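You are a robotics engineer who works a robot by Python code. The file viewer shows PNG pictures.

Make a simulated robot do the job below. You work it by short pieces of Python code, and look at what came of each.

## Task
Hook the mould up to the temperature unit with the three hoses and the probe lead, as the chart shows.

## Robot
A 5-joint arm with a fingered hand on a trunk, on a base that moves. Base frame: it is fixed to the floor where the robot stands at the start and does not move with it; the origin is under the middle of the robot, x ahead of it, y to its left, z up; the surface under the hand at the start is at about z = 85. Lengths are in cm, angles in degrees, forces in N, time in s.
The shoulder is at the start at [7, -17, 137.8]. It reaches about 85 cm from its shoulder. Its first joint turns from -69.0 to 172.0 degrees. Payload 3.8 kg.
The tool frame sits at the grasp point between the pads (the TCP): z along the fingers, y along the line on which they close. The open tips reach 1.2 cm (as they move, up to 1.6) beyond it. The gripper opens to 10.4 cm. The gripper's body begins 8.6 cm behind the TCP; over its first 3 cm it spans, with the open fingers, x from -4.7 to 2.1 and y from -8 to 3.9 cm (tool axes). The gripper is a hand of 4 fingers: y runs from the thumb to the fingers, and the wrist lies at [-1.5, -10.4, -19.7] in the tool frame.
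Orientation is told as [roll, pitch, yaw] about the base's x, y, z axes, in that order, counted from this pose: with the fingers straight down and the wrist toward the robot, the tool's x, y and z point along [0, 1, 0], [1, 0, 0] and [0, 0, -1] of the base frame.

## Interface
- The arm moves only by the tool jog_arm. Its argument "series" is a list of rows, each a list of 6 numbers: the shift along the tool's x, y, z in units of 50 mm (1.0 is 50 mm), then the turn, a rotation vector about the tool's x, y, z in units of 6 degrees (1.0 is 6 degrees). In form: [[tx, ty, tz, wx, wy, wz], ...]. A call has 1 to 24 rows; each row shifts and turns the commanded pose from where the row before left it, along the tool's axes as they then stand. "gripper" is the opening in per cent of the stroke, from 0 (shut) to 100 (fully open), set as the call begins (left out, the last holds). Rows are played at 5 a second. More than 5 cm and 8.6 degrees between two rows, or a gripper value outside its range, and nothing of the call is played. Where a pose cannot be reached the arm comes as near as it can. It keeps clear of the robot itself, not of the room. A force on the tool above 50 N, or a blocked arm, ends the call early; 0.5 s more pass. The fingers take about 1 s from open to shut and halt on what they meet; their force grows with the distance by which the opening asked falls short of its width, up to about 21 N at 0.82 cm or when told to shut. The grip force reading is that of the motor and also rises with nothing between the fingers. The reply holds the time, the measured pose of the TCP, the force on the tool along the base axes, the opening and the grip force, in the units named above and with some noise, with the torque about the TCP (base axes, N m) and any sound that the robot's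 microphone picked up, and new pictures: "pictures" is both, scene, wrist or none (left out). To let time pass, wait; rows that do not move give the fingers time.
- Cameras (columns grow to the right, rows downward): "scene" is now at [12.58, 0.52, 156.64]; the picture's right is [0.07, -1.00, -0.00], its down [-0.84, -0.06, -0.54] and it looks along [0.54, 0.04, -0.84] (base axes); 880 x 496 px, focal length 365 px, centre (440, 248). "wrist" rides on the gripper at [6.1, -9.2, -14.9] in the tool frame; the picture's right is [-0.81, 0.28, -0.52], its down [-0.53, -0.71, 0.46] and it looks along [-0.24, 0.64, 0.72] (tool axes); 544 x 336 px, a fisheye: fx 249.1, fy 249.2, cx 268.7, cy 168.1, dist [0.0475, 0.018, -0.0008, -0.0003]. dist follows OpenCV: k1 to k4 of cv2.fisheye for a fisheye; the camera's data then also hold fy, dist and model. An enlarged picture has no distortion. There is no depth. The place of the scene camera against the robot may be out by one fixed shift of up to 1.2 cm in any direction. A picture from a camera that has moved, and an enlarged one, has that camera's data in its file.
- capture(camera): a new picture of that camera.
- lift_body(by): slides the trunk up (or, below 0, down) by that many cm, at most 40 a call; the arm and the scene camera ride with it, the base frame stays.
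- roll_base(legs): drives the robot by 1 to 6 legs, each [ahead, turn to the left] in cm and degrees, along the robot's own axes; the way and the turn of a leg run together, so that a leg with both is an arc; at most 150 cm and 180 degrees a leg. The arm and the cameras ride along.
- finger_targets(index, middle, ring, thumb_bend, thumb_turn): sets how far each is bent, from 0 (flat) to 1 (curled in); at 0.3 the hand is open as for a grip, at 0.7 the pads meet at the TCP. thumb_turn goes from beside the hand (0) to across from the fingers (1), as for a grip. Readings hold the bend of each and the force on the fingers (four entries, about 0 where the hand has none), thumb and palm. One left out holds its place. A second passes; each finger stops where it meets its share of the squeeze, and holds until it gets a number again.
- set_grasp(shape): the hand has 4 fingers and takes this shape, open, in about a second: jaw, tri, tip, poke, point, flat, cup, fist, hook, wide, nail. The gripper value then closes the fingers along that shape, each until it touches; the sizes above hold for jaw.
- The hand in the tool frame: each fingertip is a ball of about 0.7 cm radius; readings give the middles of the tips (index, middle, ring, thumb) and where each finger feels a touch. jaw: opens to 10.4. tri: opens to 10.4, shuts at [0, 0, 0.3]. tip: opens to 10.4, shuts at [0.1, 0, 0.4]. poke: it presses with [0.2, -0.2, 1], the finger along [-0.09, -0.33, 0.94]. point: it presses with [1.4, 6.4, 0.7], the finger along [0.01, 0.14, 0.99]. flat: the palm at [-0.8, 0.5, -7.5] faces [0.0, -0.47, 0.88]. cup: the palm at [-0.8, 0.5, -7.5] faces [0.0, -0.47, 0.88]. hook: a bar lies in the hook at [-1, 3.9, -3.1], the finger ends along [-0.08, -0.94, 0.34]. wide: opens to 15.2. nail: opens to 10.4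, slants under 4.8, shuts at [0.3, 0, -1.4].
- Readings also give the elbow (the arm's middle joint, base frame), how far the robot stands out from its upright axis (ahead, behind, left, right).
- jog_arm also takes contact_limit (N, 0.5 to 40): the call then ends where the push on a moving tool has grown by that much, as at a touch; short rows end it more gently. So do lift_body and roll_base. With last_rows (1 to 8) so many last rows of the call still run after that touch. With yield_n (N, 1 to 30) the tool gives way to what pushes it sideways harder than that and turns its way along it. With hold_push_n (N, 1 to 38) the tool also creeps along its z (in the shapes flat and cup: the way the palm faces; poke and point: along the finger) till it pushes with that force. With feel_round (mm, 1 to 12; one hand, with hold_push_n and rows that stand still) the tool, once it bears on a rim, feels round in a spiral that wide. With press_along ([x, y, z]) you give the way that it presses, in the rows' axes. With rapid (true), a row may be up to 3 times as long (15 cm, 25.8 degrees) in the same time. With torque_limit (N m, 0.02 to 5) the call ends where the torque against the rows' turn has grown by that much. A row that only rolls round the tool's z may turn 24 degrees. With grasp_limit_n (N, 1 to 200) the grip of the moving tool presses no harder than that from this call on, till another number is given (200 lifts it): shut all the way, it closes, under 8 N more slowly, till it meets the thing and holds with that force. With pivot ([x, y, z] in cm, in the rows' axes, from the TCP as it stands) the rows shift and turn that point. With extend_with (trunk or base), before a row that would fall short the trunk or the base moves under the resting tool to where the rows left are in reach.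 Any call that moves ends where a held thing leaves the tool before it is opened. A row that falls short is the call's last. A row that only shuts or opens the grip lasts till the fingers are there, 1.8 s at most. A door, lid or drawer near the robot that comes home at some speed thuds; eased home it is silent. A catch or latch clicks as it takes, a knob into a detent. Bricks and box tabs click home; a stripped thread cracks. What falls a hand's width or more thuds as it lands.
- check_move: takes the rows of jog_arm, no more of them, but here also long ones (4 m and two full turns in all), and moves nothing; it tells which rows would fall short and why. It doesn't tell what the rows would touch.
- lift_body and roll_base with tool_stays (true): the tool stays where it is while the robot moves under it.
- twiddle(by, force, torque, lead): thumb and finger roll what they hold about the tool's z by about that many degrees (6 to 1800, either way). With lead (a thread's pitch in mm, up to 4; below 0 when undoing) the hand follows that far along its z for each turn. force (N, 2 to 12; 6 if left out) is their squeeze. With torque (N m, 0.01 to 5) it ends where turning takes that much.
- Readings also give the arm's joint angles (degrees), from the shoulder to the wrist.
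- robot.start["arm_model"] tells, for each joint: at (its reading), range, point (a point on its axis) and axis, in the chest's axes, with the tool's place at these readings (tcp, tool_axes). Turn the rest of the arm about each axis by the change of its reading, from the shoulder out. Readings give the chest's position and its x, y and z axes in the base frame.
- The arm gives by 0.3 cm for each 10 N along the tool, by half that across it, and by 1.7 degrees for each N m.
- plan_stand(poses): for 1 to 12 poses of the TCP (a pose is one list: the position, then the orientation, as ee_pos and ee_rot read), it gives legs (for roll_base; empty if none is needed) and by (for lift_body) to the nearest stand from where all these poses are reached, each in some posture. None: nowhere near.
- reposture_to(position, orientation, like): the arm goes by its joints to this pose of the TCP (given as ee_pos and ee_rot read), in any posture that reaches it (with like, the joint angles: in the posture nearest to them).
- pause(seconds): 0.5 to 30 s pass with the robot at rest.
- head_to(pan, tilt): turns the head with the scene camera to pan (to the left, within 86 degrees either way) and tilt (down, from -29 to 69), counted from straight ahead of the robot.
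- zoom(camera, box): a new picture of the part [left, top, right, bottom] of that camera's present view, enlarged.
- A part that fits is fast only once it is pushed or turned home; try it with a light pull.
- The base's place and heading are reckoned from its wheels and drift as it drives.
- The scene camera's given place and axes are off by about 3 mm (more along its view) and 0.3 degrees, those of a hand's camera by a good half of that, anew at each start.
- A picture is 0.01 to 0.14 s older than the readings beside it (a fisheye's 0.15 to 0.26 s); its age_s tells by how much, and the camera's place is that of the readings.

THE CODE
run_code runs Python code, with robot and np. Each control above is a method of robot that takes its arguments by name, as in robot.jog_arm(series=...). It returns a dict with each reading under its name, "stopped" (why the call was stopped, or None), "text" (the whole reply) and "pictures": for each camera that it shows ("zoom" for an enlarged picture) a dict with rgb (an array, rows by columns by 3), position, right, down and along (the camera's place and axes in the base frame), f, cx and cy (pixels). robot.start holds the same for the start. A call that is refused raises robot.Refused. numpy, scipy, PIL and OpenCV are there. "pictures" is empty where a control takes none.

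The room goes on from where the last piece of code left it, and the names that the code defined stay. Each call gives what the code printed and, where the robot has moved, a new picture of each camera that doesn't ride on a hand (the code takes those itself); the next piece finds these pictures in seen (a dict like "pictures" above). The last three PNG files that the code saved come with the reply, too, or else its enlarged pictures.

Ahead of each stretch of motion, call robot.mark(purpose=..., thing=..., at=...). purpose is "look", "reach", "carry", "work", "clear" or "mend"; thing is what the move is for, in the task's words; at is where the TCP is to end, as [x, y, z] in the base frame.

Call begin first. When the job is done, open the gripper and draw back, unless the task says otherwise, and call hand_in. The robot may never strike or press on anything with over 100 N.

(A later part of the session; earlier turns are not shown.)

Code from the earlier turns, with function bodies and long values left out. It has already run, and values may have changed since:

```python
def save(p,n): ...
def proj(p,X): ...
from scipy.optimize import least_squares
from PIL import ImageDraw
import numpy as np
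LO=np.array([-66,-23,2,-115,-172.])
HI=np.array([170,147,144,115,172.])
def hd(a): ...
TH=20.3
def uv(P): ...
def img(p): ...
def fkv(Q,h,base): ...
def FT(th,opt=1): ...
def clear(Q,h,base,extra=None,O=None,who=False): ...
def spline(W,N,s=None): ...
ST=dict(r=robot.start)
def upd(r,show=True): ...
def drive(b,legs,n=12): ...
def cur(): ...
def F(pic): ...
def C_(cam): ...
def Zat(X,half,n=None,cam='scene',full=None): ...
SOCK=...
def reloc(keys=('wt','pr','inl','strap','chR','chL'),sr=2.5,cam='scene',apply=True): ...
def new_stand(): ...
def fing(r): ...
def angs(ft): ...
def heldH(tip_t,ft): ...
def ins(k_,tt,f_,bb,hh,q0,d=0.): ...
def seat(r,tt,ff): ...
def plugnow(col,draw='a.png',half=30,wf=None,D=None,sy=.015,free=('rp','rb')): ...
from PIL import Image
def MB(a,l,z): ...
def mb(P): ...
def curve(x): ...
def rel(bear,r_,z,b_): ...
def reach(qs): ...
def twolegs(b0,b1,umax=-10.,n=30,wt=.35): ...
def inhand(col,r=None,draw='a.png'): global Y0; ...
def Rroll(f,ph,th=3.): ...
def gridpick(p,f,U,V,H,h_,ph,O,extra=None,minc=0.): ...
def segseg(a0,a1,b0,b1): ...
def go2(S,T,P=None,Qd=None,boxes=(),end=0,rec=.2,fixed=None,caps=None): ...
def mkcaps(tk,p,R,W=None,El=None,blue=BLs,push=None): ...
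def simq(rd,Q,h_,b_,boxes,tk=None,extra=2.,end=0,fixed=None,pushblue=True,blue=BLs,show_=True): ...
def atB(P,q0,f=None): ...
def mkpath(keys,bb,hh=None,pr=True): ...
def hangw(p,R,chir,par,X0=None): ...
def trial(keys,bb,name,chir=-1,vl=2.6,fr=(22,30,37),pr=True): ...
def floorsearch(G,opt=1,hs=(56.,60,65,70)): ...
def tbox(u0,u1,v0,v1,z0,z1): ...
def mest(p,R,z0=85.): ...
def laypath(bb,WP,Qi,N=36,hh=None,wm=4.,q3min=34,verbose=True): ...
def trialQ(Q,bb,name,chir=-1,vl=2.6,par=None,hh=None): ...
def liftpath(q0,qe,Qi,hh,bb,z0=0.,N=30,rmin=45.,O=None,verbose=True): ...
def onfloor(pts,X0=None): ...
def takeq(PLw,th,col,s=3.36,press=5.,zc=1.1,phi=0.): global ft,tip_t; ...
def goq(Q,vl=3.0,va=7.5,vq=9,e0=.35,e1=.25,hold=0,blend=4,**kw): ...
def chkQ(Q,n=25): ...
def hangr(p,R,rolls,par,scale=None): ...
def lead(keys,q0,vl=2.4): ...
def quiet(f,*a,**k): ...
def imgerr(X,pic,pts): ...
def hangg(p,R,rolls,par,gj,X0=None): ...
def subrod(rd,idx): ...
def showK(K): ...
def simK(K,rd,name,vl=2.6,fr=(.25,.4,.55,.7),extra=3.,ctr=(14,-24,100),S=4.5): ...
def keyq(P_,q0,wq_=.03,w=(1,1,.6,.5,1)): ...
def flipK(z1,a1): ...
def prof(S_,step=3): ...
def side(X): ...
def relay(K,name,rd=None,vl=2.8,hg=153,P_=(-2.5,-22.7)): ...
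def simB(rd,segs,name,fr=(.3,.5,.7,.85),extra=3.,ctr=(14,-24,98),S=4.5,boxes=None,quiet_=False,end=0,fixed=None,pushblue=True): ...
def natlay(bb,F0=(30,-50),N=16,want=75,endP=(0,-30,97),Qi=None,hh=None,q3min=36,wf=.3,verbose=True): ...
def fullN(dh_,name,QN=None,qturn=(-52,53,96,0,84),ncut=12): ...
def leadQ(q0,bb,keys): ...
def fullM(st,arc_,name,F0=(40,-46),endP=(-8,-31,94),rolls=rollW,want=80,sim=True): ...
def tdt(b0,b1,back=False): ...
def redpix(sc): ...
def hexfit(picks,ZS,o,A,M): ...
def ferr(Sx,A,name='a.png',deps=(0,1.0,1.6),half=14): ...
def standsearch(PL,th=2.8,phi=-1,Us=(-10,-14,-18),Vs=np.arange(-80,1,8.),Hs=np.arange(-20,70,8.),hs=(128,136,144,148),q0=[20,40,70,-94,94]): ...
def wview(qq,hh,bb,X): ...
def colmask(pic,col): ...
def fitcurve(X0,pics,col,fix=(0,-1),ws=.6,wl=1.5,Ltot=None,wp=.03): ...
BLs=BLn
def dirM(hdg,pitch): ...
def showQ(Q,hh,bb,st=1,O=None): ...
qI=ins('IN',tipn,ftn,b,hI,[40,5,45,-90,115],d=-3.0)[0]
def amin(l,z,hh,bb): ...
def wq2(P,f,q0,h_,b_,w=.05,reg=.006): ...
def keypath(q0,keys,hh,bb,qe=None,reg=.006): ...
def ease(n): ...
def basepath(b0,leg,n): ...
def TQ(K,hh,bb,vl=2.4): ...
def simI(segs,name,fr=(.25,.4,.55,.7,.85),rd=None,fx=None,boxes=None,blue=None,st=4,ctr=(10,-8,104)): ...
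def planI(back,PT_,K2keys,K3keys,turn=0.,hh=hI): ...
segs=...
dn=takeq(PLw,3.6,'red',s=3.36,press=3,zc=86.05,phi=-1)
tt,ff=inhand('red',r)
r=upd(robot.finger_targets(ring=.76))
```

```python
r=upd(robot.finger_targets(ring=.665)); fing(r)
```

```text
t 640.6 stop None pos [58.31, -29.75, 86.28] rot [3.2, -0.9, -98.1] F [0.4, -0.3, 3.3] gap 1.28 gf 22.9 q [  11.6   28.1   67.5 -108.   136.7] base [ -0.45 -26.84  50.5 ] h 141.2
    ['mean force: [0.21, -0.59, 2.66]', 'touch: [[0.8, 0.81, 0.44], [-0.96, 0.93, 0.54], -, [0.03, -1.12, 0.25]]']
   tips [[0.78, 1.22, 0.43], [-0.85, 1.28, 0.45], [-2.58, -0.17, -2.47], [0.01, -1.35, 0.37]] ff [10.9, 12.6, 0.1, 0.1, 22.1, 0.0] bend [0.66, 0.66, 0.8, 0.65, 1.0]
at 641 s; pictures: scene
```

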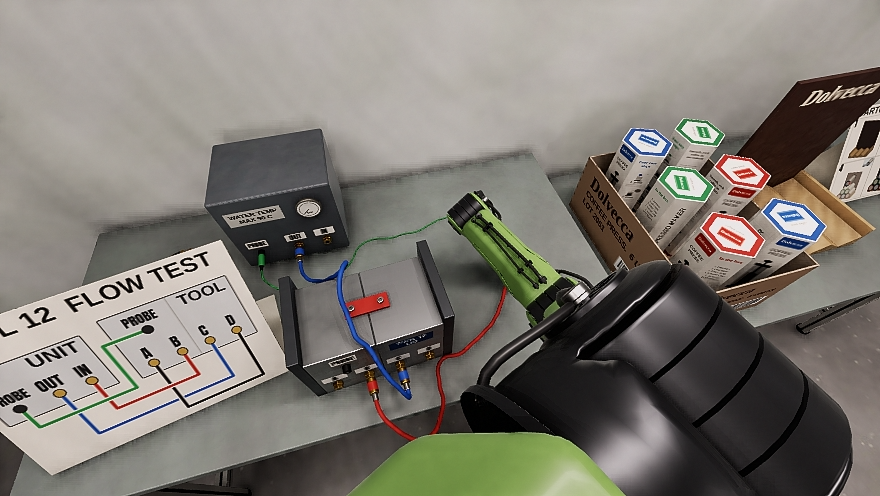

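```python
r=upd(robot.jog_arm(series=[[0]*6]*3,gripper=24)); fing(r)
r=upd(robot.finger_targets(ring=.775)); fing(r); print(r['text'].split('shape:')[1][:12])
```

```text
t 642.5 stop None pos [58.34, -29.81, 86.22] rot [3.2, -0.8, -98.0] F [0.8, 0.2, -0.2] gap 2.45 gf 2.0 q [  11.5   28.    67.4 -107.8  136.7] base [ -0.39 -26.84  50.51] h 141.07
    ['mean force: [-0.09, -0.41, 2.31]', 'touch: [[0.76, 1.0, 0.32], [-0.87, 1.03, 0.18], -, [0.15, -0.74, 0.11]]', "joints allow a turn about the tool's z of: [0.0, 0.0]"]
   tips [[0.8, 1.61, 0.22], [-0.89, 1.68, 0.24], [-2.58, -0.67, -5.85], [0.14, -1.31, 0.09]] ff [2.0, 1.1, 0.0, 0.1, 3.0, 0.1] bend [0.64, 0.64, 0.97, 0.62, 1.0]
t 643.8 stop None pos [58.52, -29.68, 86.09] rot [3.2, -0.8, -98.1] F [-0.6, 0.4, 0.5] gap 2.05 gf 0.9 q [  11.5   28.1   67.5 -107.8  136.7] base [ -0.43 -26.83  50.5 ] h 141.08
    ['mean force: [-0.06, -0.12, 1.62]', 'touch: [-, [-1.27, 1.68, 1.16], -, [0.41, -1.93, 1.24]]']
   tips [[0.9, 1.7, 0.38], [-0.98, 1.87, 0.32], [-2.56, -0.97, -4.26], [-0.02, -1.71, 0.18]] ff [0.0, 0.5, 0.0, 0.1, 1.3, 0.0] bend [0.62, 0.61, 0.89, 0.6, 1.0]
 fingers
ben
at 644 s; pictures: scene
```

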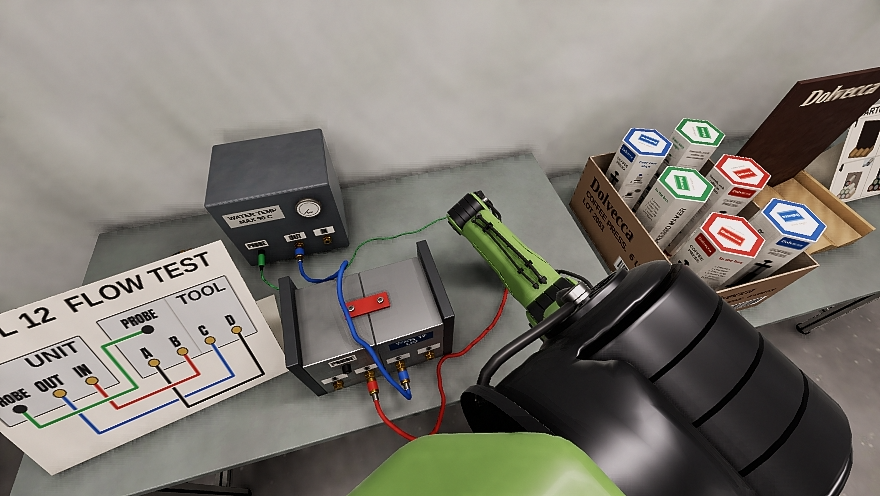

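```python
r=upd(robot.jog_arm(series=[[0]*6]*7,gripper=0,grasp_limit_n=200,hold_push_n=3,press_along=dn)); fing(r); print(r['text'].split('shape:')[1][:12])
tt,ff=inhand('red',r); seat(r,tt,ff)
```

```text
t 645.6 stop None pos [58.53, -29.69, 86.13] rot [3.3, -0.9, -98.0] F [-0.1, -0.7, 3.3] gap 1.08 gf 21.6 q [  11.5   28.1   67.6 -107.9  136.7] base [ -0.44 -26.83  50.51] h 141.08
    ['mean force: [0.1, -0.04, 3.04]', 'touch: [[0.78, 0.78, 0.4], [-0.98, 1.05, 0.55], -, [0.05, -0.95, 0.34]]', "joints allow a turn about the tool's z of: [0.0, 0.0]"]
   tips [[0.78, 1.21, 0.33], [-1.03, 1.38, 0.41], [-2.47, -0.65, -6.29], [-0.01, -1.43, 0.33]] ff [11.1, 10.8, 0.1, 0.1, 20.6, 0.1] bend [0.65, 0.65, 1.0, 0.65, 1.0]
 tri
bend: [
  edges {'sil': 40, 'band': 30, 'tip': 5} med res 0.002 cm sd depth 0.042
  in hand [ 3.27 -0.33  0.36] [ 1.9 -5.4] was [ 3.29 -0.02  0.53] [ 3.3 -0.2] {'rp': 0.442, 'rb': 0.892}
   pinch [-0.02 -0.02  0.25]
  seat: tip z minus axis z (index, middle, thumb) [0.06 0.2  0.08] distance [1.3  1.32 1.4 ] s [2.62 4.44 3.16]
at 646 s; pictures: scene, a.png
```

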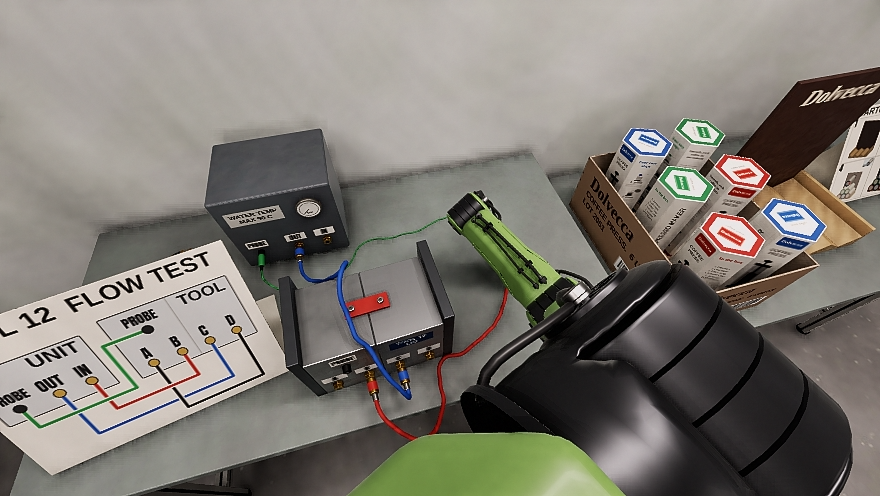

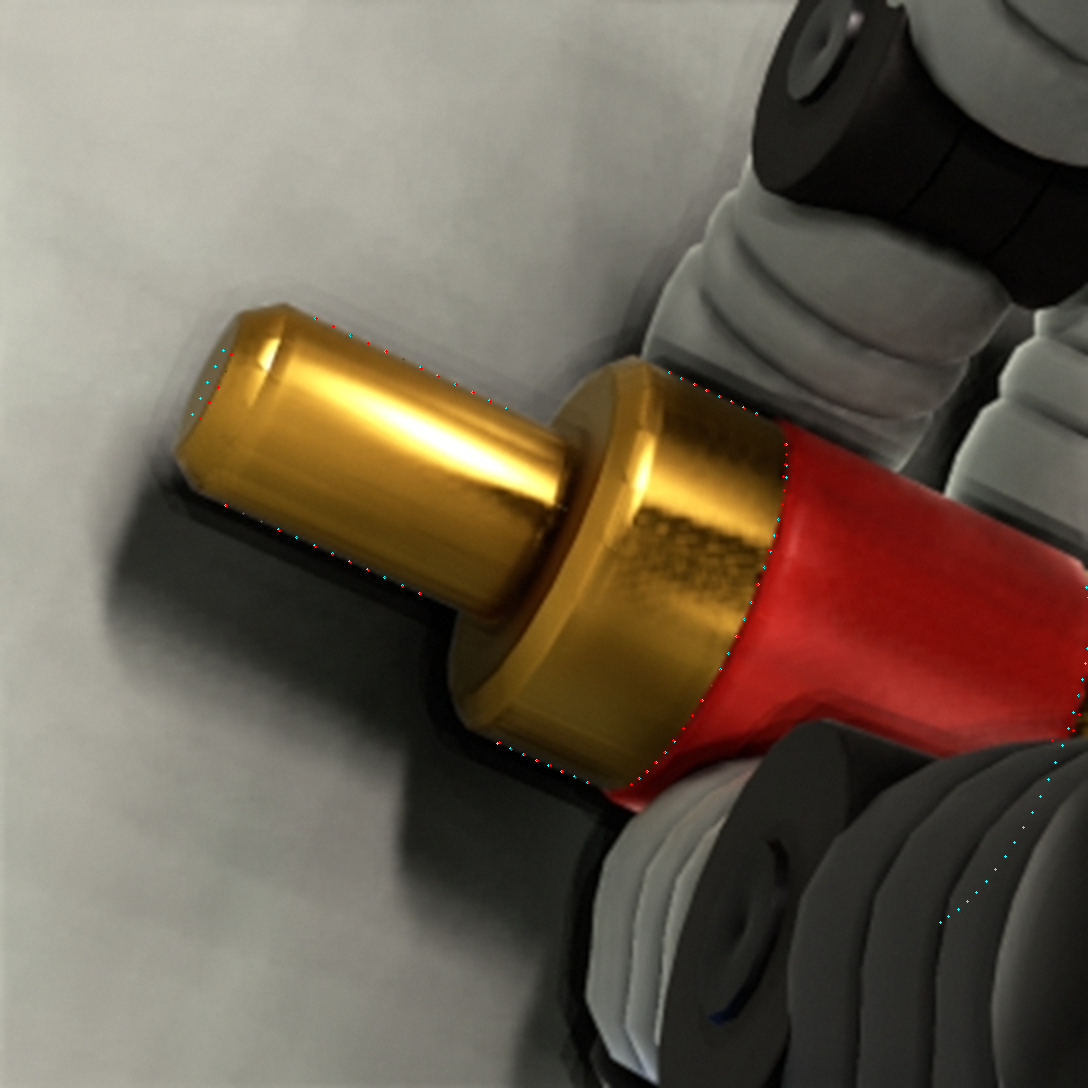

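```python
tip_t,ft=tt.copy(),ff.copy(); tipn,ftn=tt.copy(),ff.copy()
q,h,b=cur()
K1=keypath(q,[((14,-35,92),-30,12,.05),((12,-33,100),-20,25,.03)],h,b); showQ(K1,h,b); print(chkQ(K1[1:]))
robot.mark(purpose='carry',thing='red hose',at=[float(x) for x in SOCK['IN'][0]-3.3*hd(19.75)])
r=goq(spline(K1,20),vl=2.4,vq=10,e0=.25); fing(r)
tt,ff=inhand('red',r,draw=None)
if abs(angs(ff)[0]-2)<5 and r['gripper_force']>15:
    r=upd(robot.roll_base(legs=[[-22,0]])); fing(r); new_stand(); reloc(sr=3.5)
    tt,ff=inhand('red',r,draw=None); save(C_('wrist'),'w.png')
```

```text
[  12   28   68 -108  137] [ 15.1 -36.5  86.2] hdgM -32 pitch 1 phi -1 {'table': -0.1}
[  -5   32  100 -108  148] [ 14. -35.  92.] hdgM -26 pitch 18 phi 8 {}
[ -18   40  125 -108  155] [ 12. -33. 100.] hdgM -17 pitch 30 phi 13 {}
ok
t 648.6 stop None pos [53.9, -28.16, 99.73] rot [31.7, 11.7, -77.8] F [0.2, 0.3, -0.3] gap 1.04 gf 20.4 q [ -18.5   40.1  124.7 -107.6  154.8] base [ -0.4  -26.84  50.5 ] h 141.08
    ['touch: [[1.08, 0.76, 0.44], [-0.97, 0.91, 0.4], -, [0.08, -0.89, 0.35]]', "joints allow a turn about the tool's z of: [0.0, 0.0]"]
   tips [[0.97, 1.2, 0.47], [-1.03, 1.38, 0.41], [-2.5, -0.44, -6.53], [-0.01, -1.43, 0.33]] ff [11.9, 9.3, 0.0, 0.1, 20.9, 0.0] bend [0.66, 0.65, 1.0, 0.65, 1.0]
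  edges {'sil': 40, 'band': 38, 'tip': 5} med res 0.003 cm sd depth 0.036
  in hand [ 3.25 -0.33  0.54] [ 5.4 -5.4] was [ 3.27 -0.33  0.36] [ 1.9 -5.4] {'rp': 0.445, 'rb': 0.905}
   pinch [-0.02 -0.02  0.23]
t 650.7 stop None pos [40.04, -45.05, 99.85] rot [31.8, 11.6, -78.0] F [-0.2, 0.1, -1.3] gap 1.06 gf 21.2 q [ -18.3   40.1  124.8 -107.7  154.7] base [-14.3  -43.62  50.4 ] h 141.02
    ['touch: [[0.69, 0.79, 0.42], [-0.92, 0.78, 0.29], -, [0.1, -0.87, 0.29]]']
   tips [[0.76, 1.21, 0.42], [-0.94, 1.31, 0.35], [-2.5, -0.44, -6.53], [0.09, -1.42, 0.33]] ff [12.5, 7.9, 0.0, 0.0, 20.3, 0.0] bend [0.65, 0.66, 1.0, 0.65, 1.0]
   wt 0.97 -0.02 0.18;   pr 0.98 -0.06 0.18;   inl 0.98 -0.06 0.22;   strap 0.37 -0.02 0.14;   chR 0.97 0.02 0.06;
 drift [-1.61  0.27 -6.06] res 0.1 4
  edges {'sil': 40, 'band': 36, 'tip': 5} med res 0.003 cm sd depth 0.037
  in hand [3.2  0.04 0.65] [6.  1.3] was [ 3.27 -0.33  0.36] [ 1.9 -5.4] {'rp': 0.446, 'rb': 0.891}
   pinch [-0.08 -0.04  0.31]
at 651 s; pictures: scene, w.png
```

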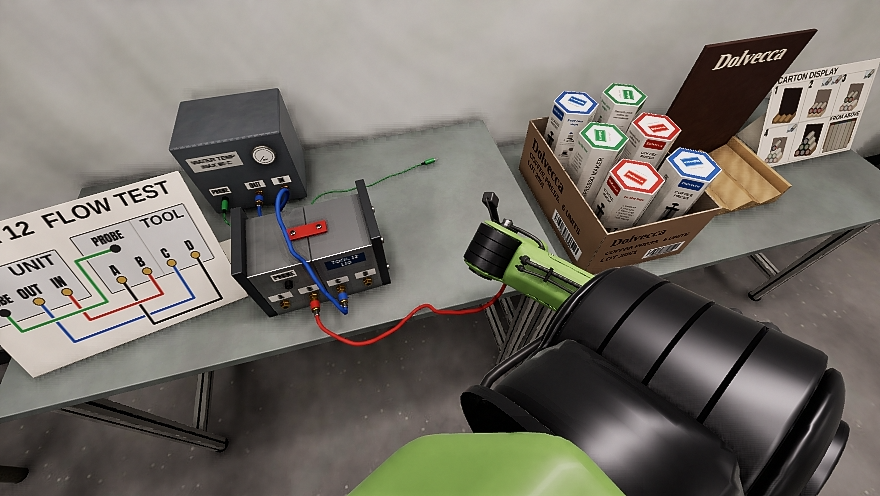

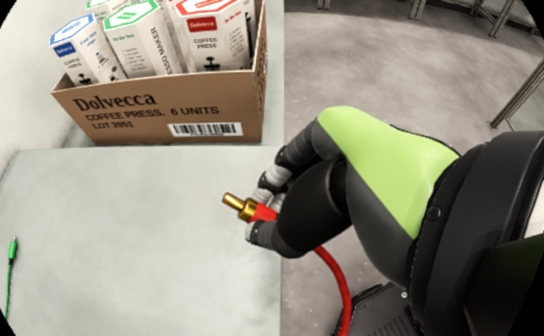

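```python
tt,ff=inhand('red',ST['r']); tf,f_,_,_=plugnow('red',sy=None,free=(),draw=None)
q,h,b=cur(); print(uv(b),b[2]-TH,mb(fkv(q,h,b)[0]))
```

```text
edges {'sil': 40, 'band': 36, 'tip': 5} med res 0.003 cm sd depth 0.035
  in hand [3.2  0.03 0.64] [5.9 1.2] was [ 3.27 -0.33  0.36] [ 1.9 -5.4] {'rp': 0.446, 'rb': 0.891}
   pinch [-0.08 -0.04  0.3 ]
  edges {'sil': 40, 'band': 37, 'tip': 5} med res 0.005 cm sd depth 0.030
  in hand [ 3.32 -0.14  0.38] [ 4.2 -0.6] was [ 3.27 -0.33  0.36] [ 1.9 -5.4] {}
[-29.96 -35.14] 24.04185693549839 [ -8.15 -40.97  99.83]
at 651 s; pictures: a.png
```

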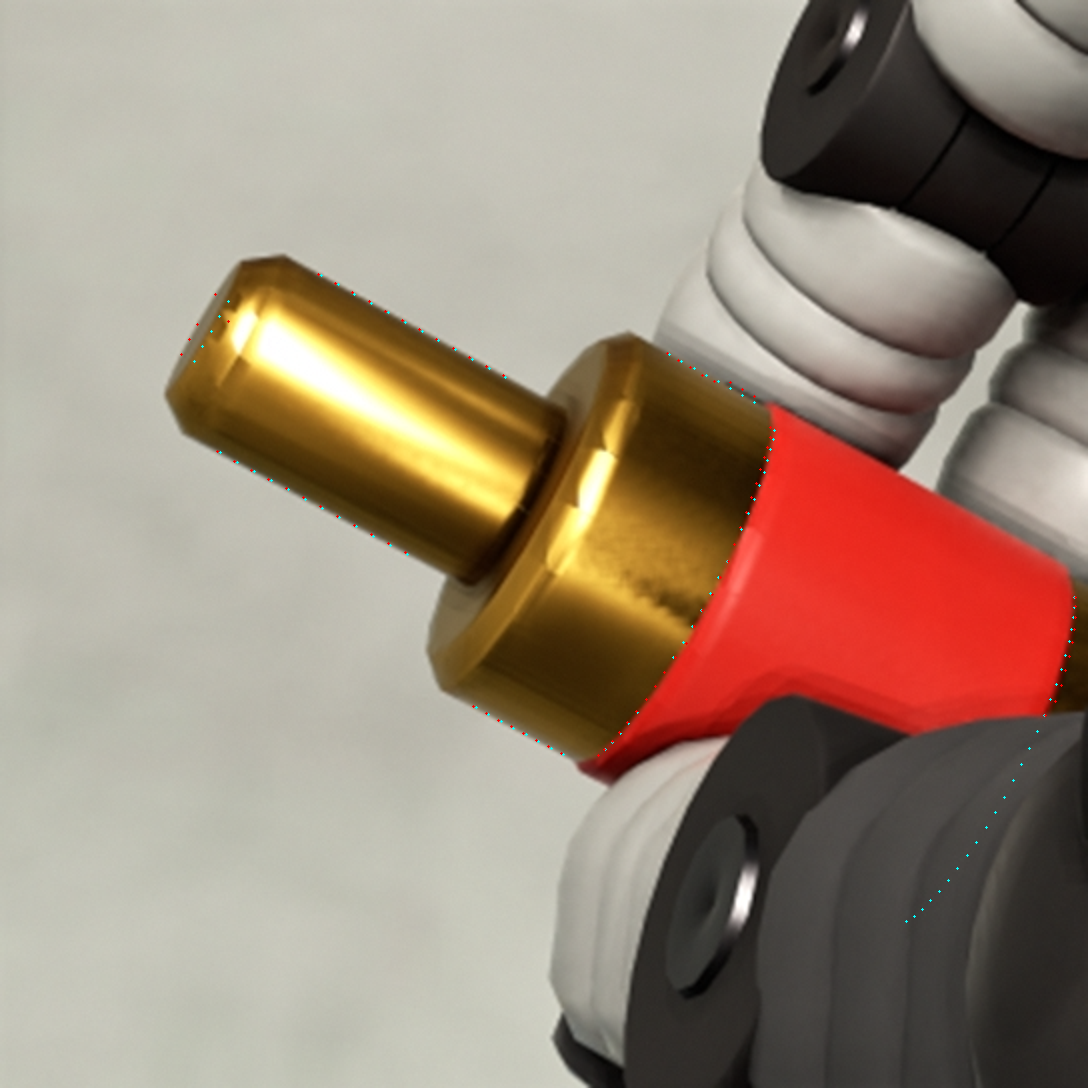

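```python
tip_t=(tt+tf)/2; ft=(ff+f_)/2; ft/=np.linalg.norm(ft); tipn,ftn=tip_t.copy(),ft.copy()
q,h,bk=cur(); bf=drive(bk,[[22,0]],1)[-1]; print(uv(bf))
qT=wq2(MB(23,7.5,121.5),dirM(0,36),np.array([24,0,122,-108,113.]),h,bf)
K2=keypath(q,[((-4,-34,110),-10,32,.03),((1,-21,120),-3,42,.05),((2,-9,123),0,42,.04)],h,bk,qT); showQ(K2,h,bk); ck=chkQ(K2[1:]); print(ck)
if ck=='ok':
    r=goq(spline(K2,40),vl=2.6,vq=9,hold=1); fing(r)
    tt,ff=inhand('red',r,draw=None); save(C_('wrist'),'w.png'); z=Zat(MB(0,-2,102),90,'a.png')
```

```text
[ -9.87 -26.18]
[ -18   40  125 -108  155] [ -8.2 -41.   99.8] hdgM -23 pitch 26 phi 13 {}
[ -10   42  137 -108  140] [ -3.5 -34.1 109.6] hdgM -5 pitch 34 phi 16 {}
[  13   24  138 -108  116] [  2.2 -20.8 119.4] hdgM 5 pitch 44 phi 28 {}
[  22    4  135 -108  110] [  2.  -9. 123.] hdgM -1 pitch 44 phi 50 {}
[  26   -7  124 -106  108] [  2.5  -0.5 121.5] hdgM 0 pitch 36 phi 58 {}
ok
t 655.5 stop None pos [29.86, -4.4, 121.57] rot [59.6, 43.4, -16.9] F [-0.1, 0.0, -1.3] gap 1.02 gf 21.1 q [  26.1   -7.1  123.8 -105.6  108.5] base [-14.18 -43.57  50.4 ] h 141.17
    ['touch: [[0.88, 0.71, 0.41], [-1.0, 1.01, 0.42], -, [-0.16, -0.98, 0.3]]', "joints allow a turn about the tool's z of: [0.0, 0.0]"]
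   tips [[0.98, 1.05, 0.44], [-0.92, 1.4, 0.38], [-2.5, -0.44, -6.53], [-0.02, -1.47, 0.31]] ff [11.0, 9.6, 0.0, 0.1, 20.3, 0.0] bend [0.67, 0.65, 1.0, 0.65, 1.0]
  edges {'sil': 40, 'band': 38, 'tip': 5} med res 0.005 cm sd depth 0.034
  in hand [ 3.21 -0.6   0.37] [ 2.7 -9. ] was [ 3.26 -0.05  0.51] [5.1 0.3] {'rp': 0.438, 'rb': 0.901}
   pinch [-0.05 -0.08  0.22]
at 656 s; pictures: scene, w.png, a.png
```

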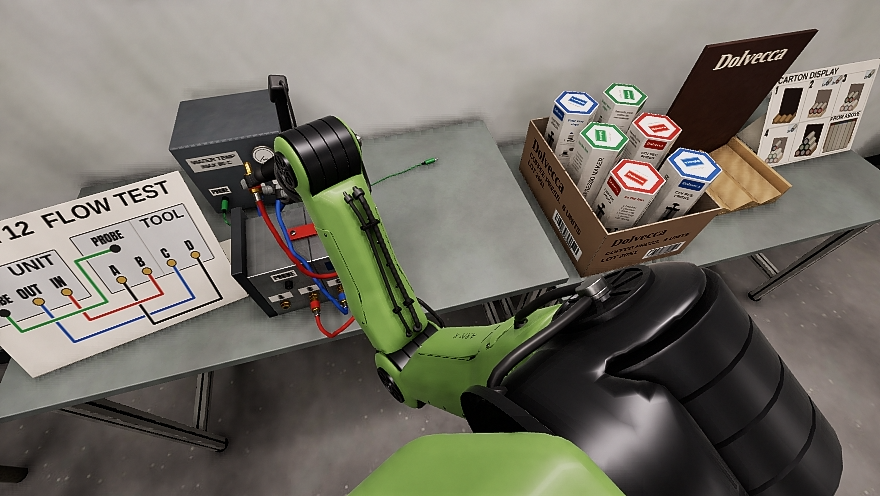

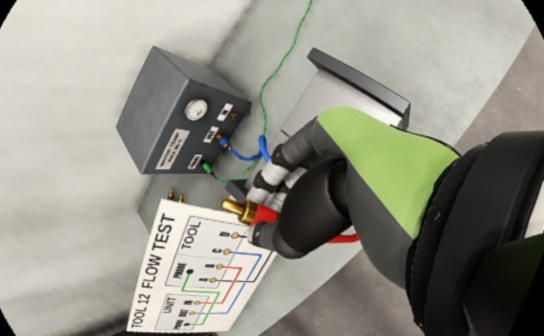

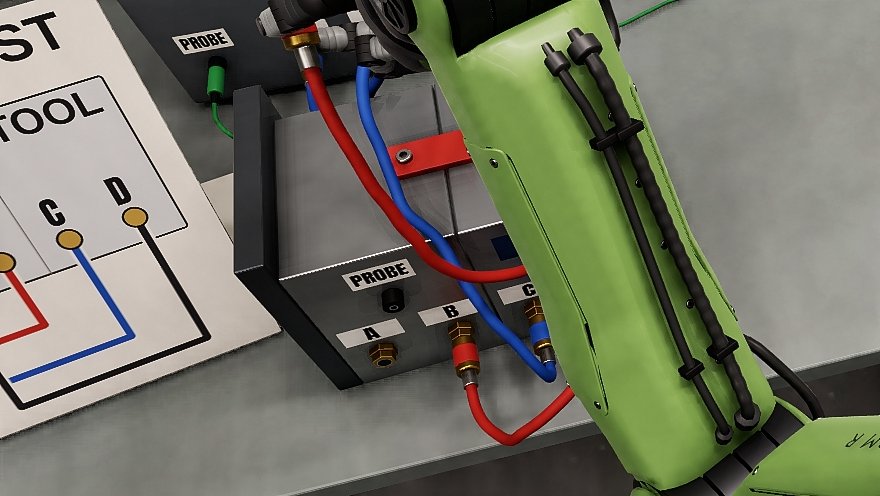

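```python
q,h,bk=cur(); tip_t,ft=np.array([3.25,-.3,.45]),FT(3.5); ft=ft+[0,-.07,0]; ft/=np.linalg.norm(ft); tipn,ftn=tip_t.copy(),ft.copy()
# rod state now: replay the plan up to here
segs0=segs[:3]; S0_=quiet(simI,segs0,'b.png',blue=BLs[:10]); rNow=S0_[0]; rNow.v*=0
sc=C_('scene'); z=Zat(MB(0,-2,102),90,None,'scene',sc); im=img(z); d=ImageDraw.Draw(im)
for k,col in enumerate(['red','blue','green','orange','magenta','black','brown','cyan']):
    d.line([tuple(u) for u in proj(F(z),rNow.x[:,k].T)],fill=col,width=1)
im.save('a.png')
for P_,pt in (((12,7,130),62),((14,8,129),58),((16,8,127),52),((12,9,130),70)):
    x=wq2(MB(*P_),dirM(0,pt),q,h,bf); showQ([x],h,bf); print('     back',mb(fkv(x,h,bk)[0]).round(1))
```

```text
[  28  -16  139 -110   60] [ 15.4   9.7 128.9] hdgM 70 pitch 54 phi 15 {}
     back [ -5.    1.6 128.9]
[  25  -15  139 -109   80] [ 16.    9.5 128.3] hdgM 36 pitch 57 phi 47 {}
     back [ -4.4   1.5 128.3]
[  23  -14  138 -108   94] [ 16.9   8.7 126.7] hdgM 13 pitch 52 phi 66 {}
     back [ -3.4   0.6 126.7]
[  27  -18  139 -109   62] [ 14.7  10.8 129.2] hdgM 67 pitch 56 phi 20 {}
     back [ -5.6   2.8 129.2]
at 656 s; pictures: a.png
```

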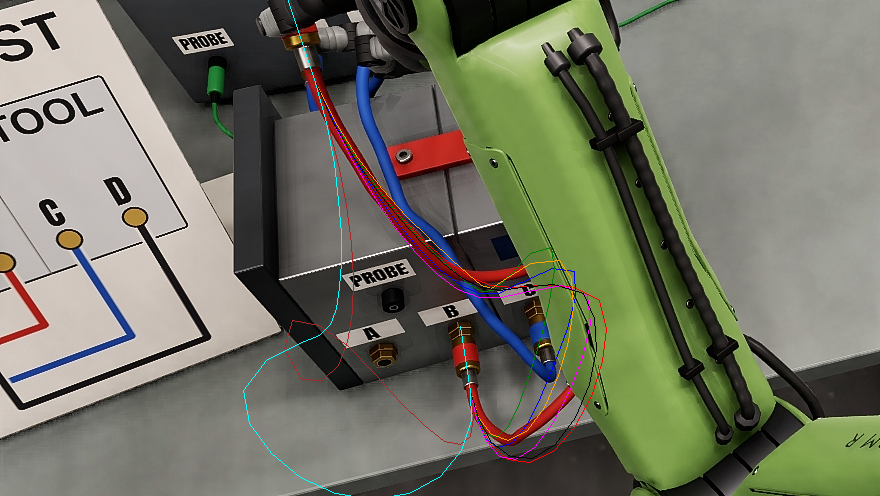

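```python
rN=subrod(rNow,[0,1,2,3,4,5])
qI1=ins('IN',tipn,ftn,bf,h,qI,d=-1.0)[0]; qI2=ins('IN',tipn,ftn,bf,h,qI,d=1.0)[0]
k3=[((29,6.5,116.5),-5,24,.05),((33,5,112.5),-3,15,.05),((29.5,3.5,105),0,3,.05),((28.5,3,97),-3,-3,.08)]
def tail(q0): 
    K3=keypath(q0,k3,h,bf,qI1); return [(TQ(K3,h,bf),h,bf),(np.array([qI1]*4),h,bf),(np.linspace(qI1,qI2,5),h,bf)]
def summ(S_):
    print('end',S_[2][-1,:,1].round(1),'at -1:',S_[2][-10,:,1].round(1))
    for x in S_[1][-1][1]: print('   ',[mb(y).round(0).astype(int).tolist() for y in x[3:-5:2]])
B2=basepath(bk,[22,0],14)
qT2=wq2(MB(19,10,126),dirM(0,48),q,h,bf)
K2b=keypath(q,[((3,5,130),0,55,.04),((2,9,134),0,62,.04)],h,bk,qT2); showQ(K2b,h,bk)
S2=simI([(TQ(K2b,h,bk),h,bk),(qT2,h,B2)]+tail(qT2),'b.png',fr=(.12,.25,.4,.55,.7),rd=rN,blue=BLs[:10],st=5); summ(S2)
Image.open('b.png').resize((1800,600)).save('a.png')
```

```text
[  26   -7  124 -106  108] [  2.8  -0.6 121.6] hdgM 1 pitch 40 phi 64 {}
[ 30 -15 124 -96 101] [  3.   5. 130.] hdgM 0 pitch 55 phi nan {}
[  41  -18  118 -105   94] [  2.1   8.9 134. ] hdgM 18 pitch 54 phi 70 {}
[  23  -15  133 -103  103] [ -1.3   1.9 126. ] hdgM 0 pitch 48 phi 82 {}
t0.6 [  3.   1. 124.] pitch -0.1..0.5 yaw -2.0..-1.3 pull 0.4
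t1.6 [  3.   8. 133.] pitch -0.4..1.1 yaw -1.8..-0.7 pull 0.6
t2.6 [ -1.   3. 127.] pitch 0.4..1.2 yaw -1.8..-0.7 pull 0.5
t3.6 [ -0.   2. 126.] pitch 0.2..0.9 yaw -1.7..-0.7 pull 0.4
t4.6 [ 10.   6. 126.] pitch -0.0..0.7 yaw -1.6..-0.8 pull 0.5
t5.6 [ 19.  10. 126.] pitch -0.4..0.2 yaw -1.2..-0.6 pull 0.6
t6.6 [ 22.   9. 121.] pitch -0.6..0.1 yaw -1.2..0.1 pull 0.6
t7.6 [ 31.   6. 117.] pitch -0.8..0.1 yaw -1.5..0.1 pull 0.7
t8.6 [ 31.   4. 109.] pitch -1.2..0.5 yaw -1.0..0.5 pull 0.4
t9.6 [28.  3. 98.] pitch -2.4..0.3 yaw -0.7..1.2 pull 0.6
t10.6 [29.  3. 91.] pitch -4.2..-1.8 yaw 0.3..2.1 pull 0.8
t11.6 [29.  3. 91.] pitch -3.6..-2.3 yaw 0.6..1.3 pull 0.6
t12.6 [31.  3. 91.] pitch -3.7..-2.3 yaw 0.6..1.3 pull 0.6
end [-2.8 -3.2 -3.  -2.6 -2.7 -2.3] at -1: [-2.4 -3.  -3.1 -2.6 -3.5 -2.3]
    [[-8, 0, 92], [-7, 0, 97], [-3, 0, 100], [1, -1, 102], [6, -3, 103], [10, -2, 102], [14, 1, 102], [18, 2, 100], [21, 2, 97]]
    [[-8, 0, 93], [-7, 0, 97], [-3, 0, 101], [1, -1, 103], [6, -2, 103], [9, 1, 102], [14, 3, 103], [18, 2, 100], [21, 2, 97]]
    [[-8, -1, 92], [-7, -2, 97], [-3, -2, 101], [1, -1, 102], [5, 1, 102], [9, 3, 103], [14, 2, 103], [18, 2, 100], [21, 2, 96]]
    [[-7, -2, 92], [-6, -3, 97], [-3, -2, 100], [2, -1, 102], [5, 2, 102], [10, 4, 103], [14, 2, 103], [18, 2, 100], [21, 2, 96]]
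    [[-8, -1, 92], [-6, -3, 97], [-2, -2, 100], [2, -1, 102], [5, 2, 103], [10, 3, 105], [14, 1, 103], [18, 1, 100], [21, 2, 96]]
    [[-8, -1, 92], [-6, -3, 97], [-3, -3, 100], [1, -1, 102], [5, 2, 103], [10, 2, 104], [14, 1, 103], [18, 1, 100], [21, 2, 96]]
at 656 s; pictures: a.png
```

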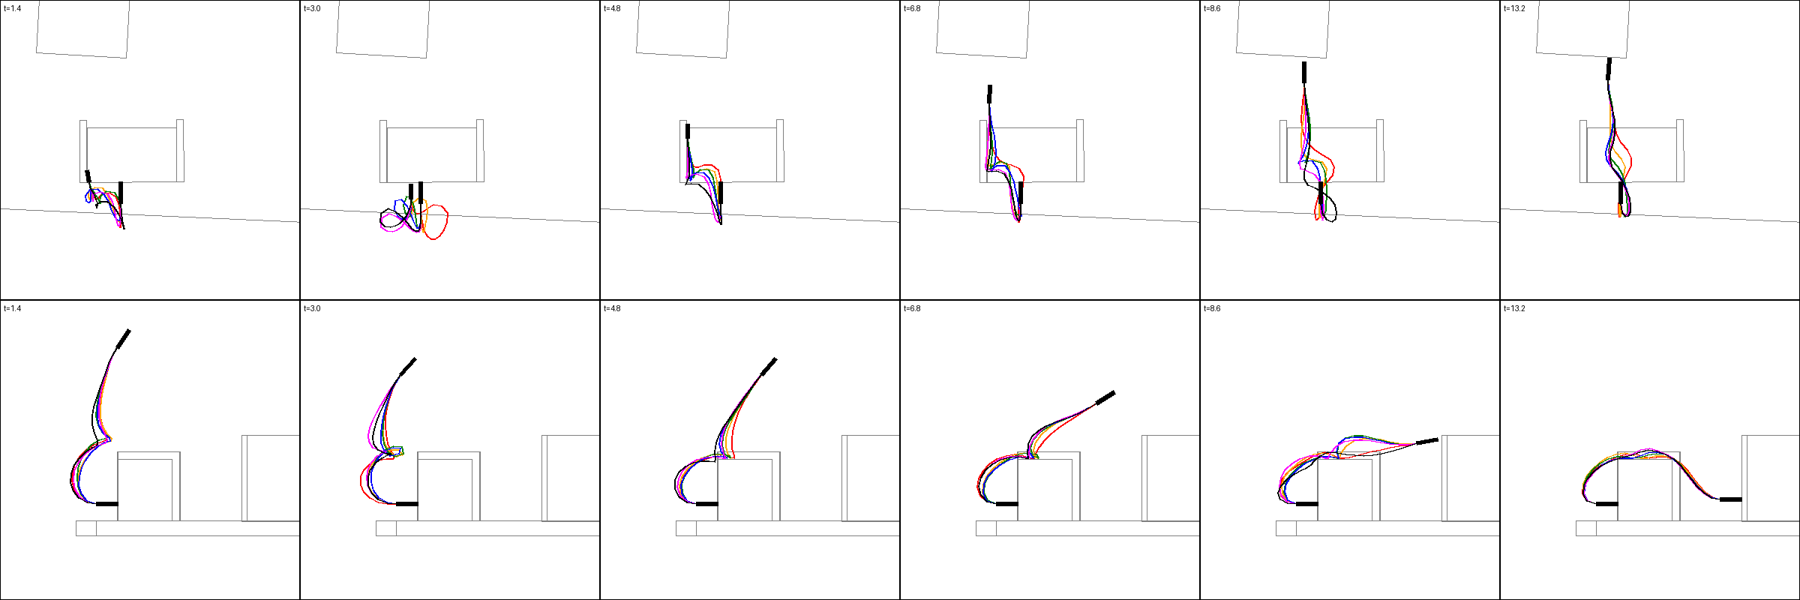

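```python
ck=chkQ(K2b[1:]); print(ck)
if ck=='ok':
    r=goq(spline(K2b,30),vl=2.4,vq=8,hold=1); fing(r)
    tt,ff=inhand('red',r,draw=None); save(C_('wrist'),'w.png'); z=Zat(MB(0,0,104),90,'a.png')
```

```text
(array([ 29., -13., 125., -96., 102.]), "would fall short: row 5, 6, 7, 8, 9, 19, 20, 21, 22, 23, 24 (row 5: the arm would meet the robot's body; short by 1.1 cm and 2.0 degrees; no clear posture reaches the last pose from here; with extend_with the robot looks for a place from which the rows are in reach)")
at 656 s; pictures: scene
```

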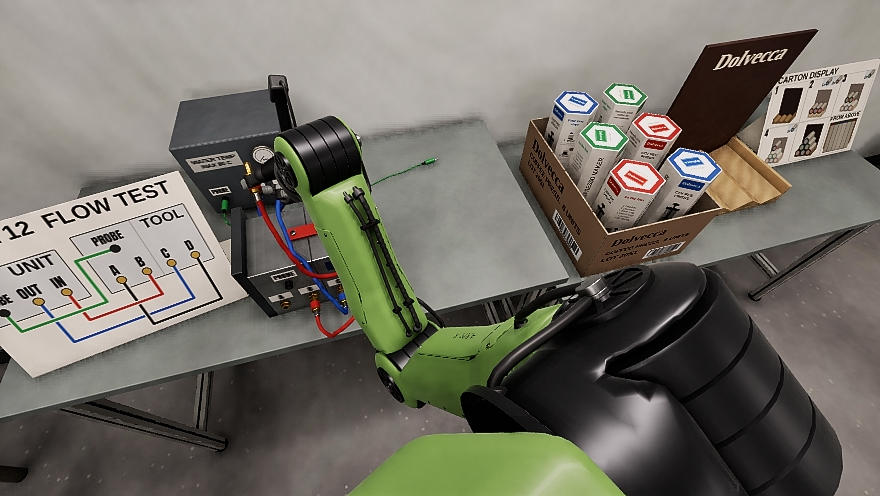

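```python
def wq2(P,f,q0,h_,b_,w=.05,reg=.006,q2min=-9.5):
    def g(x):
        p,R,_=fkv(x,h_,b_); return np.r_[p-P,w*57.3*(R@ftn-f),reg*(x-q0),.5*max(x[2]-136,0),.5*max(-108-x[3],0),.8*max(q2min-x[1],0)]
    return least_squares(g,np.clip(q0,LO+5.1,HI-5.1),bounds=(LO+5,HI-5)).x
qT2=wq2(MB(21.5,9.5,126),dirM(0,46),q,h,bf,w=.03); showQ([qT2],h,bf)
K2b=keypath(q,[((5,4,129),0,50,.03),((5.5,7.5,133.5),0,55,.03)],h,bk,qT2); showQ(K2b,h,bk); ck=chkQ(K2b[1:]); print(ck)
S2=simI([(TQ(K2b,h,bk),h,bk),(qT2,h,B2)]+tail(qT2),'b.png',fr=(.12,.25,.4,.55,.7),rd=rN,blue=BLs[:10],st=5); summ(S2)
Image.open('b.png').resize((1800,600)).save('a.png')
```

```text
[  30  -10  127 -108   95] [ 21.7   9.3 126. ] hdgM 18 pitch 48 phi 56 {}
[  26   -7  124 -106  108] [  2.8  -0.6 121.6] hdgM 1 pitch 40 phi 64 {}
[  40  -10  116 -108   96] [  5.1   3.8 129. ] hdgM 19 pitch 47 phi 56 {}
[  49  -11  108 -108   76] [  6.3   6.6 133.5] hdgM 51 pitch 49 phi 31 {}
[  30  -10  127 -108   95] [  1.3   1.2 126. ] hdgM 18 pitch 48 phi 56 {}
ok
t0.6 [  4.   1. 124.] pitch 0.3..0.7 yaw -2.0..-1.3 pull 0.4
t1.6 [  6.   6. 133.] pitch 0.5..2.2 yaw -1.4..0.0 pull 0.6
t2.6 [  2.   2. 127.] pitch 0.7..2.0 yaw -1.1..0.0 pull 0.5
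t3.6 [  2.   2. 126.] pitch 0.7..1.3 yaw -1.2..-0.4 pull 0.4
t4.6 [ 13.   6. 126.] pitch -0.2..1.1 yaw -1.1..-0.3 pull 0.5
t5.6 [ 21.   9. 126.] pitch -0.8..0.5 yaw -0.9..-0.2 pull 0.6
t6.6 [ 24.   8. 121.] pitch -1.6..0.4 yaw -0.9..0.1 pull 0.6
t7.6 [ 33.   6. 117.] pitch -2.3..0.1 yaw -2.5..0.0 pull 1.1
t8.6 [ 30.   4. 106.] pitch -1.4..0.5 yaw -1.3..0.7 pull 0.5
t9.6 [29.  3. 97.] pitch -2.9..-0.2 yaw -0.4..1.0 pull 0.5
t10.6 [29.  3. 91.] pitch -4.3..-2.2 yaw 0.4..2.1 pull 0.8
t11.6 [30.  3. 91.] pitch -4.0..-2.3 yaw 0.7..1.3 pull 0.7
t12.6 [31.  3. 91.] pitch -3.8..-2.3 yaw 0.6..1.3 pull 0.8
end [-3.6 -3.2 -3.  -2.5 -2.7 -2.3] at -1: [-3.1 -3.2 -3.1 -2.6 -3.4 -2.3]
    [[-7, -1, 93], [-7, -2, 97], [-4, -3, 101], [0, -3, 103], [5, -4, 103], [9, -2, 102], [14, 0, 102], [18, 1, 100], [21, 2, 97]]
    [[-8, 0, 93], [-7, 0, 97], [-3, 0, 101], [1, -1, 103], [6, -2, 103], [9, 1, 102], [14, 3, 103], [18, 2, 100], [21, 2, 97]]
    [[-8, -1, 92], [-7, -2, 97], [-3, -2, 101], [1, -1, 102], [5, 1, 102], [9, 3, 103], [14, 2, 103], [18, 2, 100], [21, 2, 96]]
    [[-7, -2, 92], [-6, -3, 97], [-3, -3, 100], [2, -1, 102], [5, 2, 102], [10, 3, 103], [14, 2, 103], [18, 2, 100], [21, 2, 96]]
    [[-8, -1, 92], [-6, -3, 97], [-2, -2, 100], [2, -1, 102], [5, 2, 103], [10, 3, 105], [14, 1, 103], [18, 1, 100], [21, 2, 96]]
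    [[-8, -1, 92], [-6, -3, 97], [-3, -3, 100], [1, -1, 102], [5, 2, 103], [10, 2, 104], [14, 1, 103], [18, 1, 100], [21, 2, 96]]
at 656 s; pictures: scene, a.png
```

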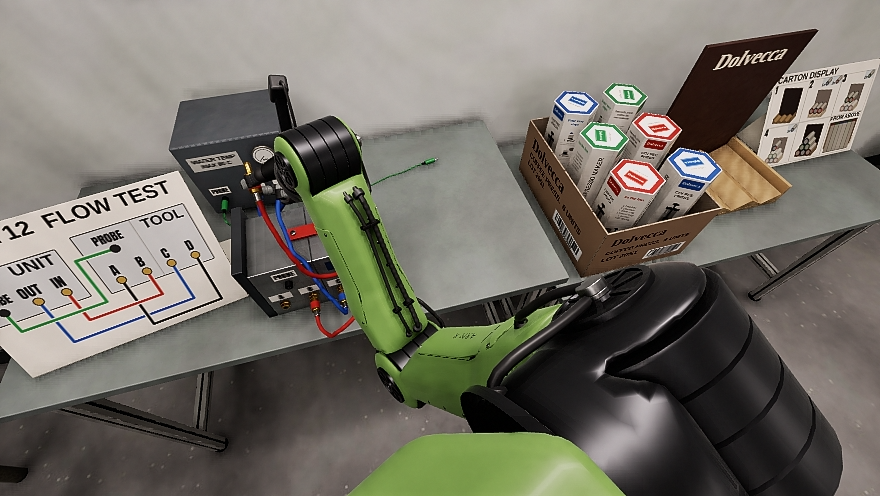

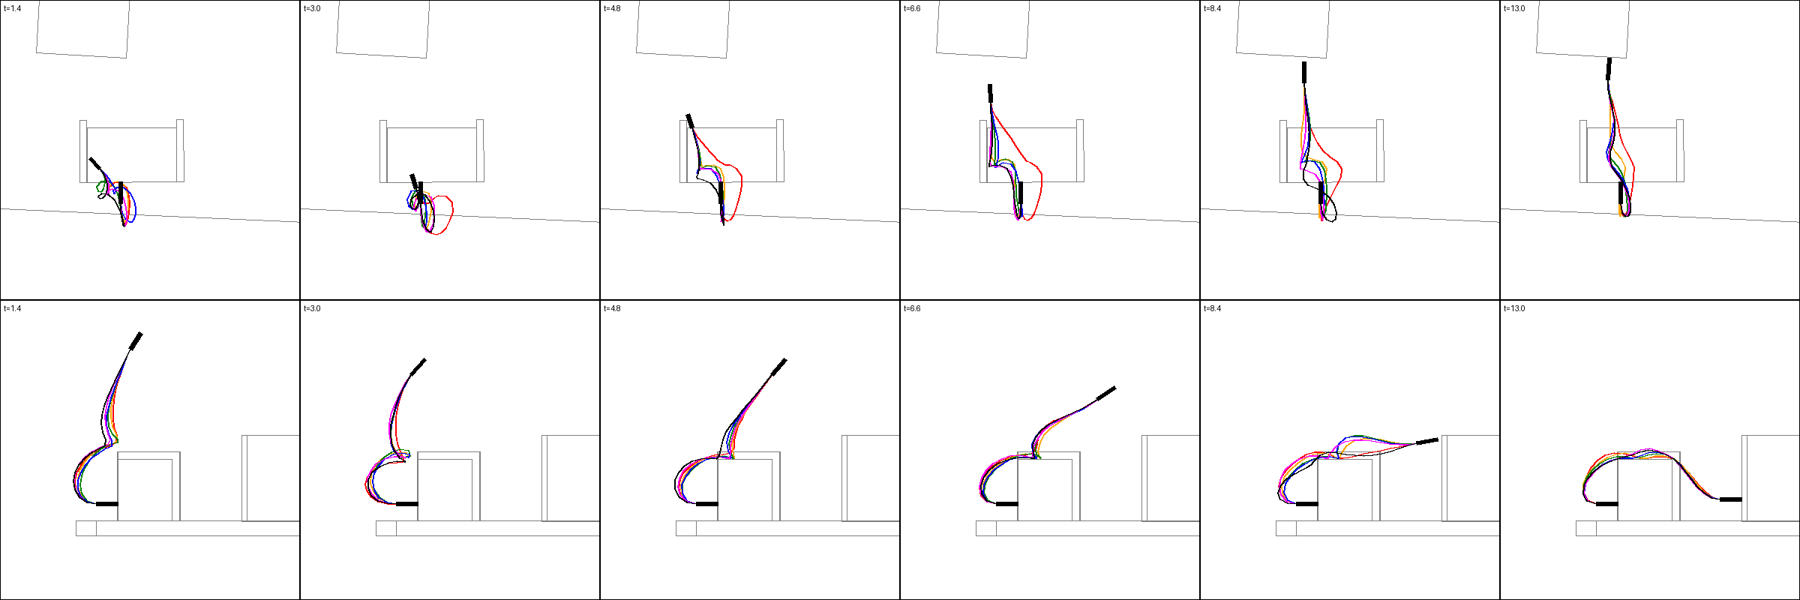

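```python
print([clear(qT2,h,x,heldH(tipn,ftn),who=True) for x in B2[[0,6,-1]]])
r=goq(spline(K2b,30),vl=2.4,vq=9,hold=1); fing(r)
tt,ff=inhand('red',r,draw=None); save(C_('wrist'),'w.png'); z=Zat(MB(0,0,104),90,'a.png')
```

```text
[{}, {}, {'blue2': (3.8, (27,)), 'blue3': (3.5, (27,))}]
t 658.9 stop None pos [27.82, -3.57, 125.76] rot [61.7, 33.9, -4.9] F [0.6, -1.1, -1.8] gap 0.95 gf 20.9 q [  29.9   -9.8  126.9 -108.1   94.6] base [-14.18 -43.58  50.4 ] h 141.17
    ['touch: [[0.98, 0.75, 0.39], [-1.01, 0.91, 0.44], -, [0.23, -0.99, 0.29]]', "joints allow a turn about the tool's z of: [0.0, -10.0]"]
   tips [[1.15, 1.09, 0.39], [-0.88, 1.29, 0.42], [-2.5, -0.44, -6.53], [0.14, -1.39, 0.34]] ff [11.7, 8.6, 0.0, 0.1, 20.1, 0.0] bend [0.66, 0.66, 1.0, 0.65, 1.0]
  edges {'sil': 40, 'band': 37, 'tip': 5} med res 0.003 cm sd depth 0.032
  in hand [ 3.27 -0.27  0.59] [ 4.6 -3.8] was [ 3.25 -0.3   0.45] [ 3.5 -4. ] {'rp': 0.446, 'rb': 0.891}
   pinch [-0.02 -0.05  0.32]
at 659 s; pictures: scene, w.png, a.png
```

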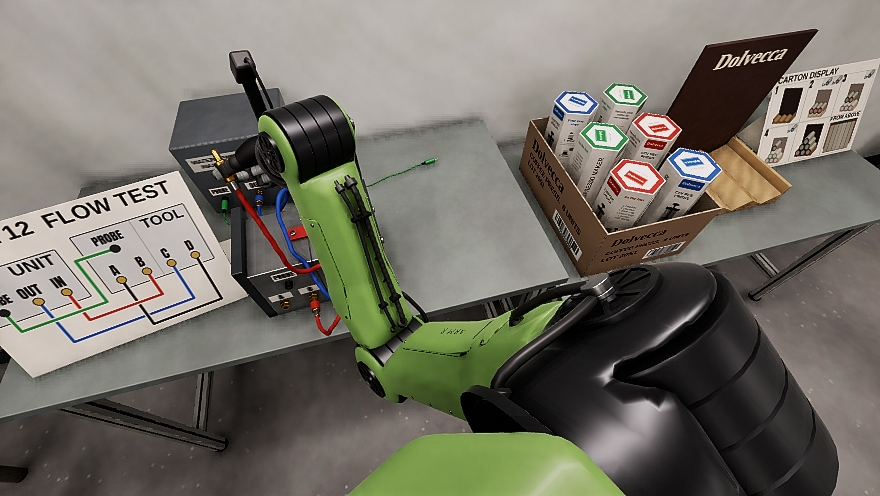

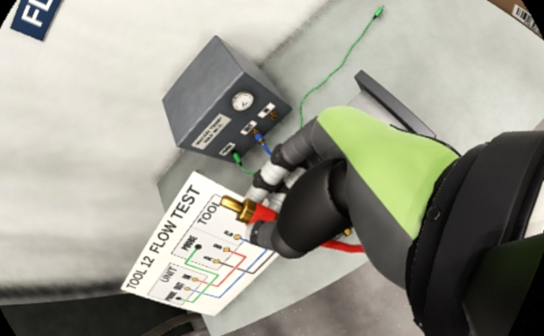

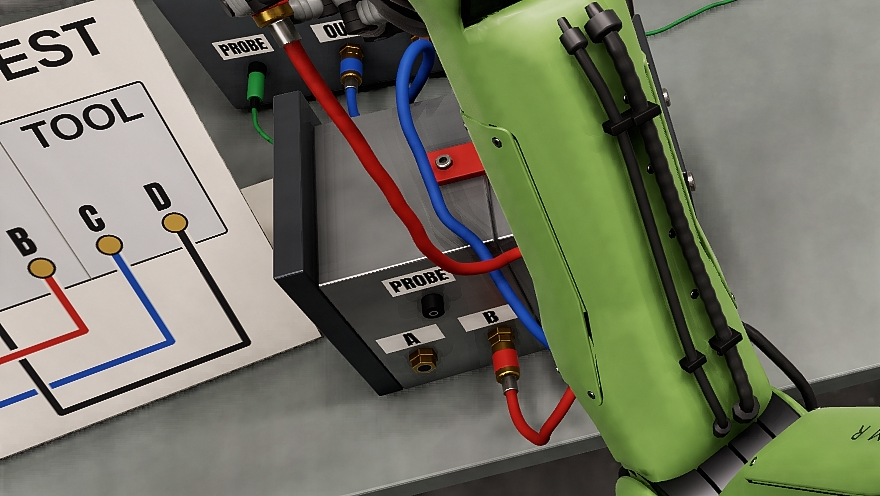

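```python
r=upd(robot.roll_base(legs=[[21.8,0]])); fing(r); new_stand()
tt,ff=inhand('red',r,draw=None); save(C_('wrist'),'w.png'); z=Zat(MB(2,0,100),100,'a.png'); reloc(sr=3.5,apply=False)
```

```text
t 661.0 stop None pos [41.54, 13.17, 125.67] rot [61.6, 33.9, -5.0] F [-0.3, -0.6, -0.1] gap 0.98 gf 21.1 q [  30.    -9.9  126.8 -108.1   94.5] base [ -0.41 -26.71  50.31] h 141.16
    ['touch: [[0.78, 0.66, 0.41], [-0.79, 0.92, 0.41], -, [0.08, -0.98, 0.31]]']
   tips [[1.04, 1.1, 0.43], [-0.78, 1.36, 0.35], [-2.5, -0.44, -6.53], [0.14, -1.39, 0.34]] ff [12.4, 8.1, 0.1, 0.1, 20.4, 0.0] bend [0.67, 0.65, 1.0, 0.65, 1.0]
  edges {'sil': 40, 'band': 36, 'tip': 5} med res 0.003 cm sd depth 0.027
  in hand [ 3.24 -0.2   0.63] [ 4.3 -2.9] was [ 3.25 -0.3   0.45] [ 3.5 -4. ] {'rp': 0.451, 'rb': 0.9}
   pinch [-0.05 -0.03  0.38]
   wt 0.87 0.02 -0.18;   pr 0.97 -0.02 -0.22;   inl 0.31 -3.3 -0.18;   strap 0.13 2.38 -0.46;   chR 0.97 0.02 -0.18;
 drift [-0.03 -1.47 -6.03] res 0.03 3
at 661 s; pictures: scene, w.png, a.png
```

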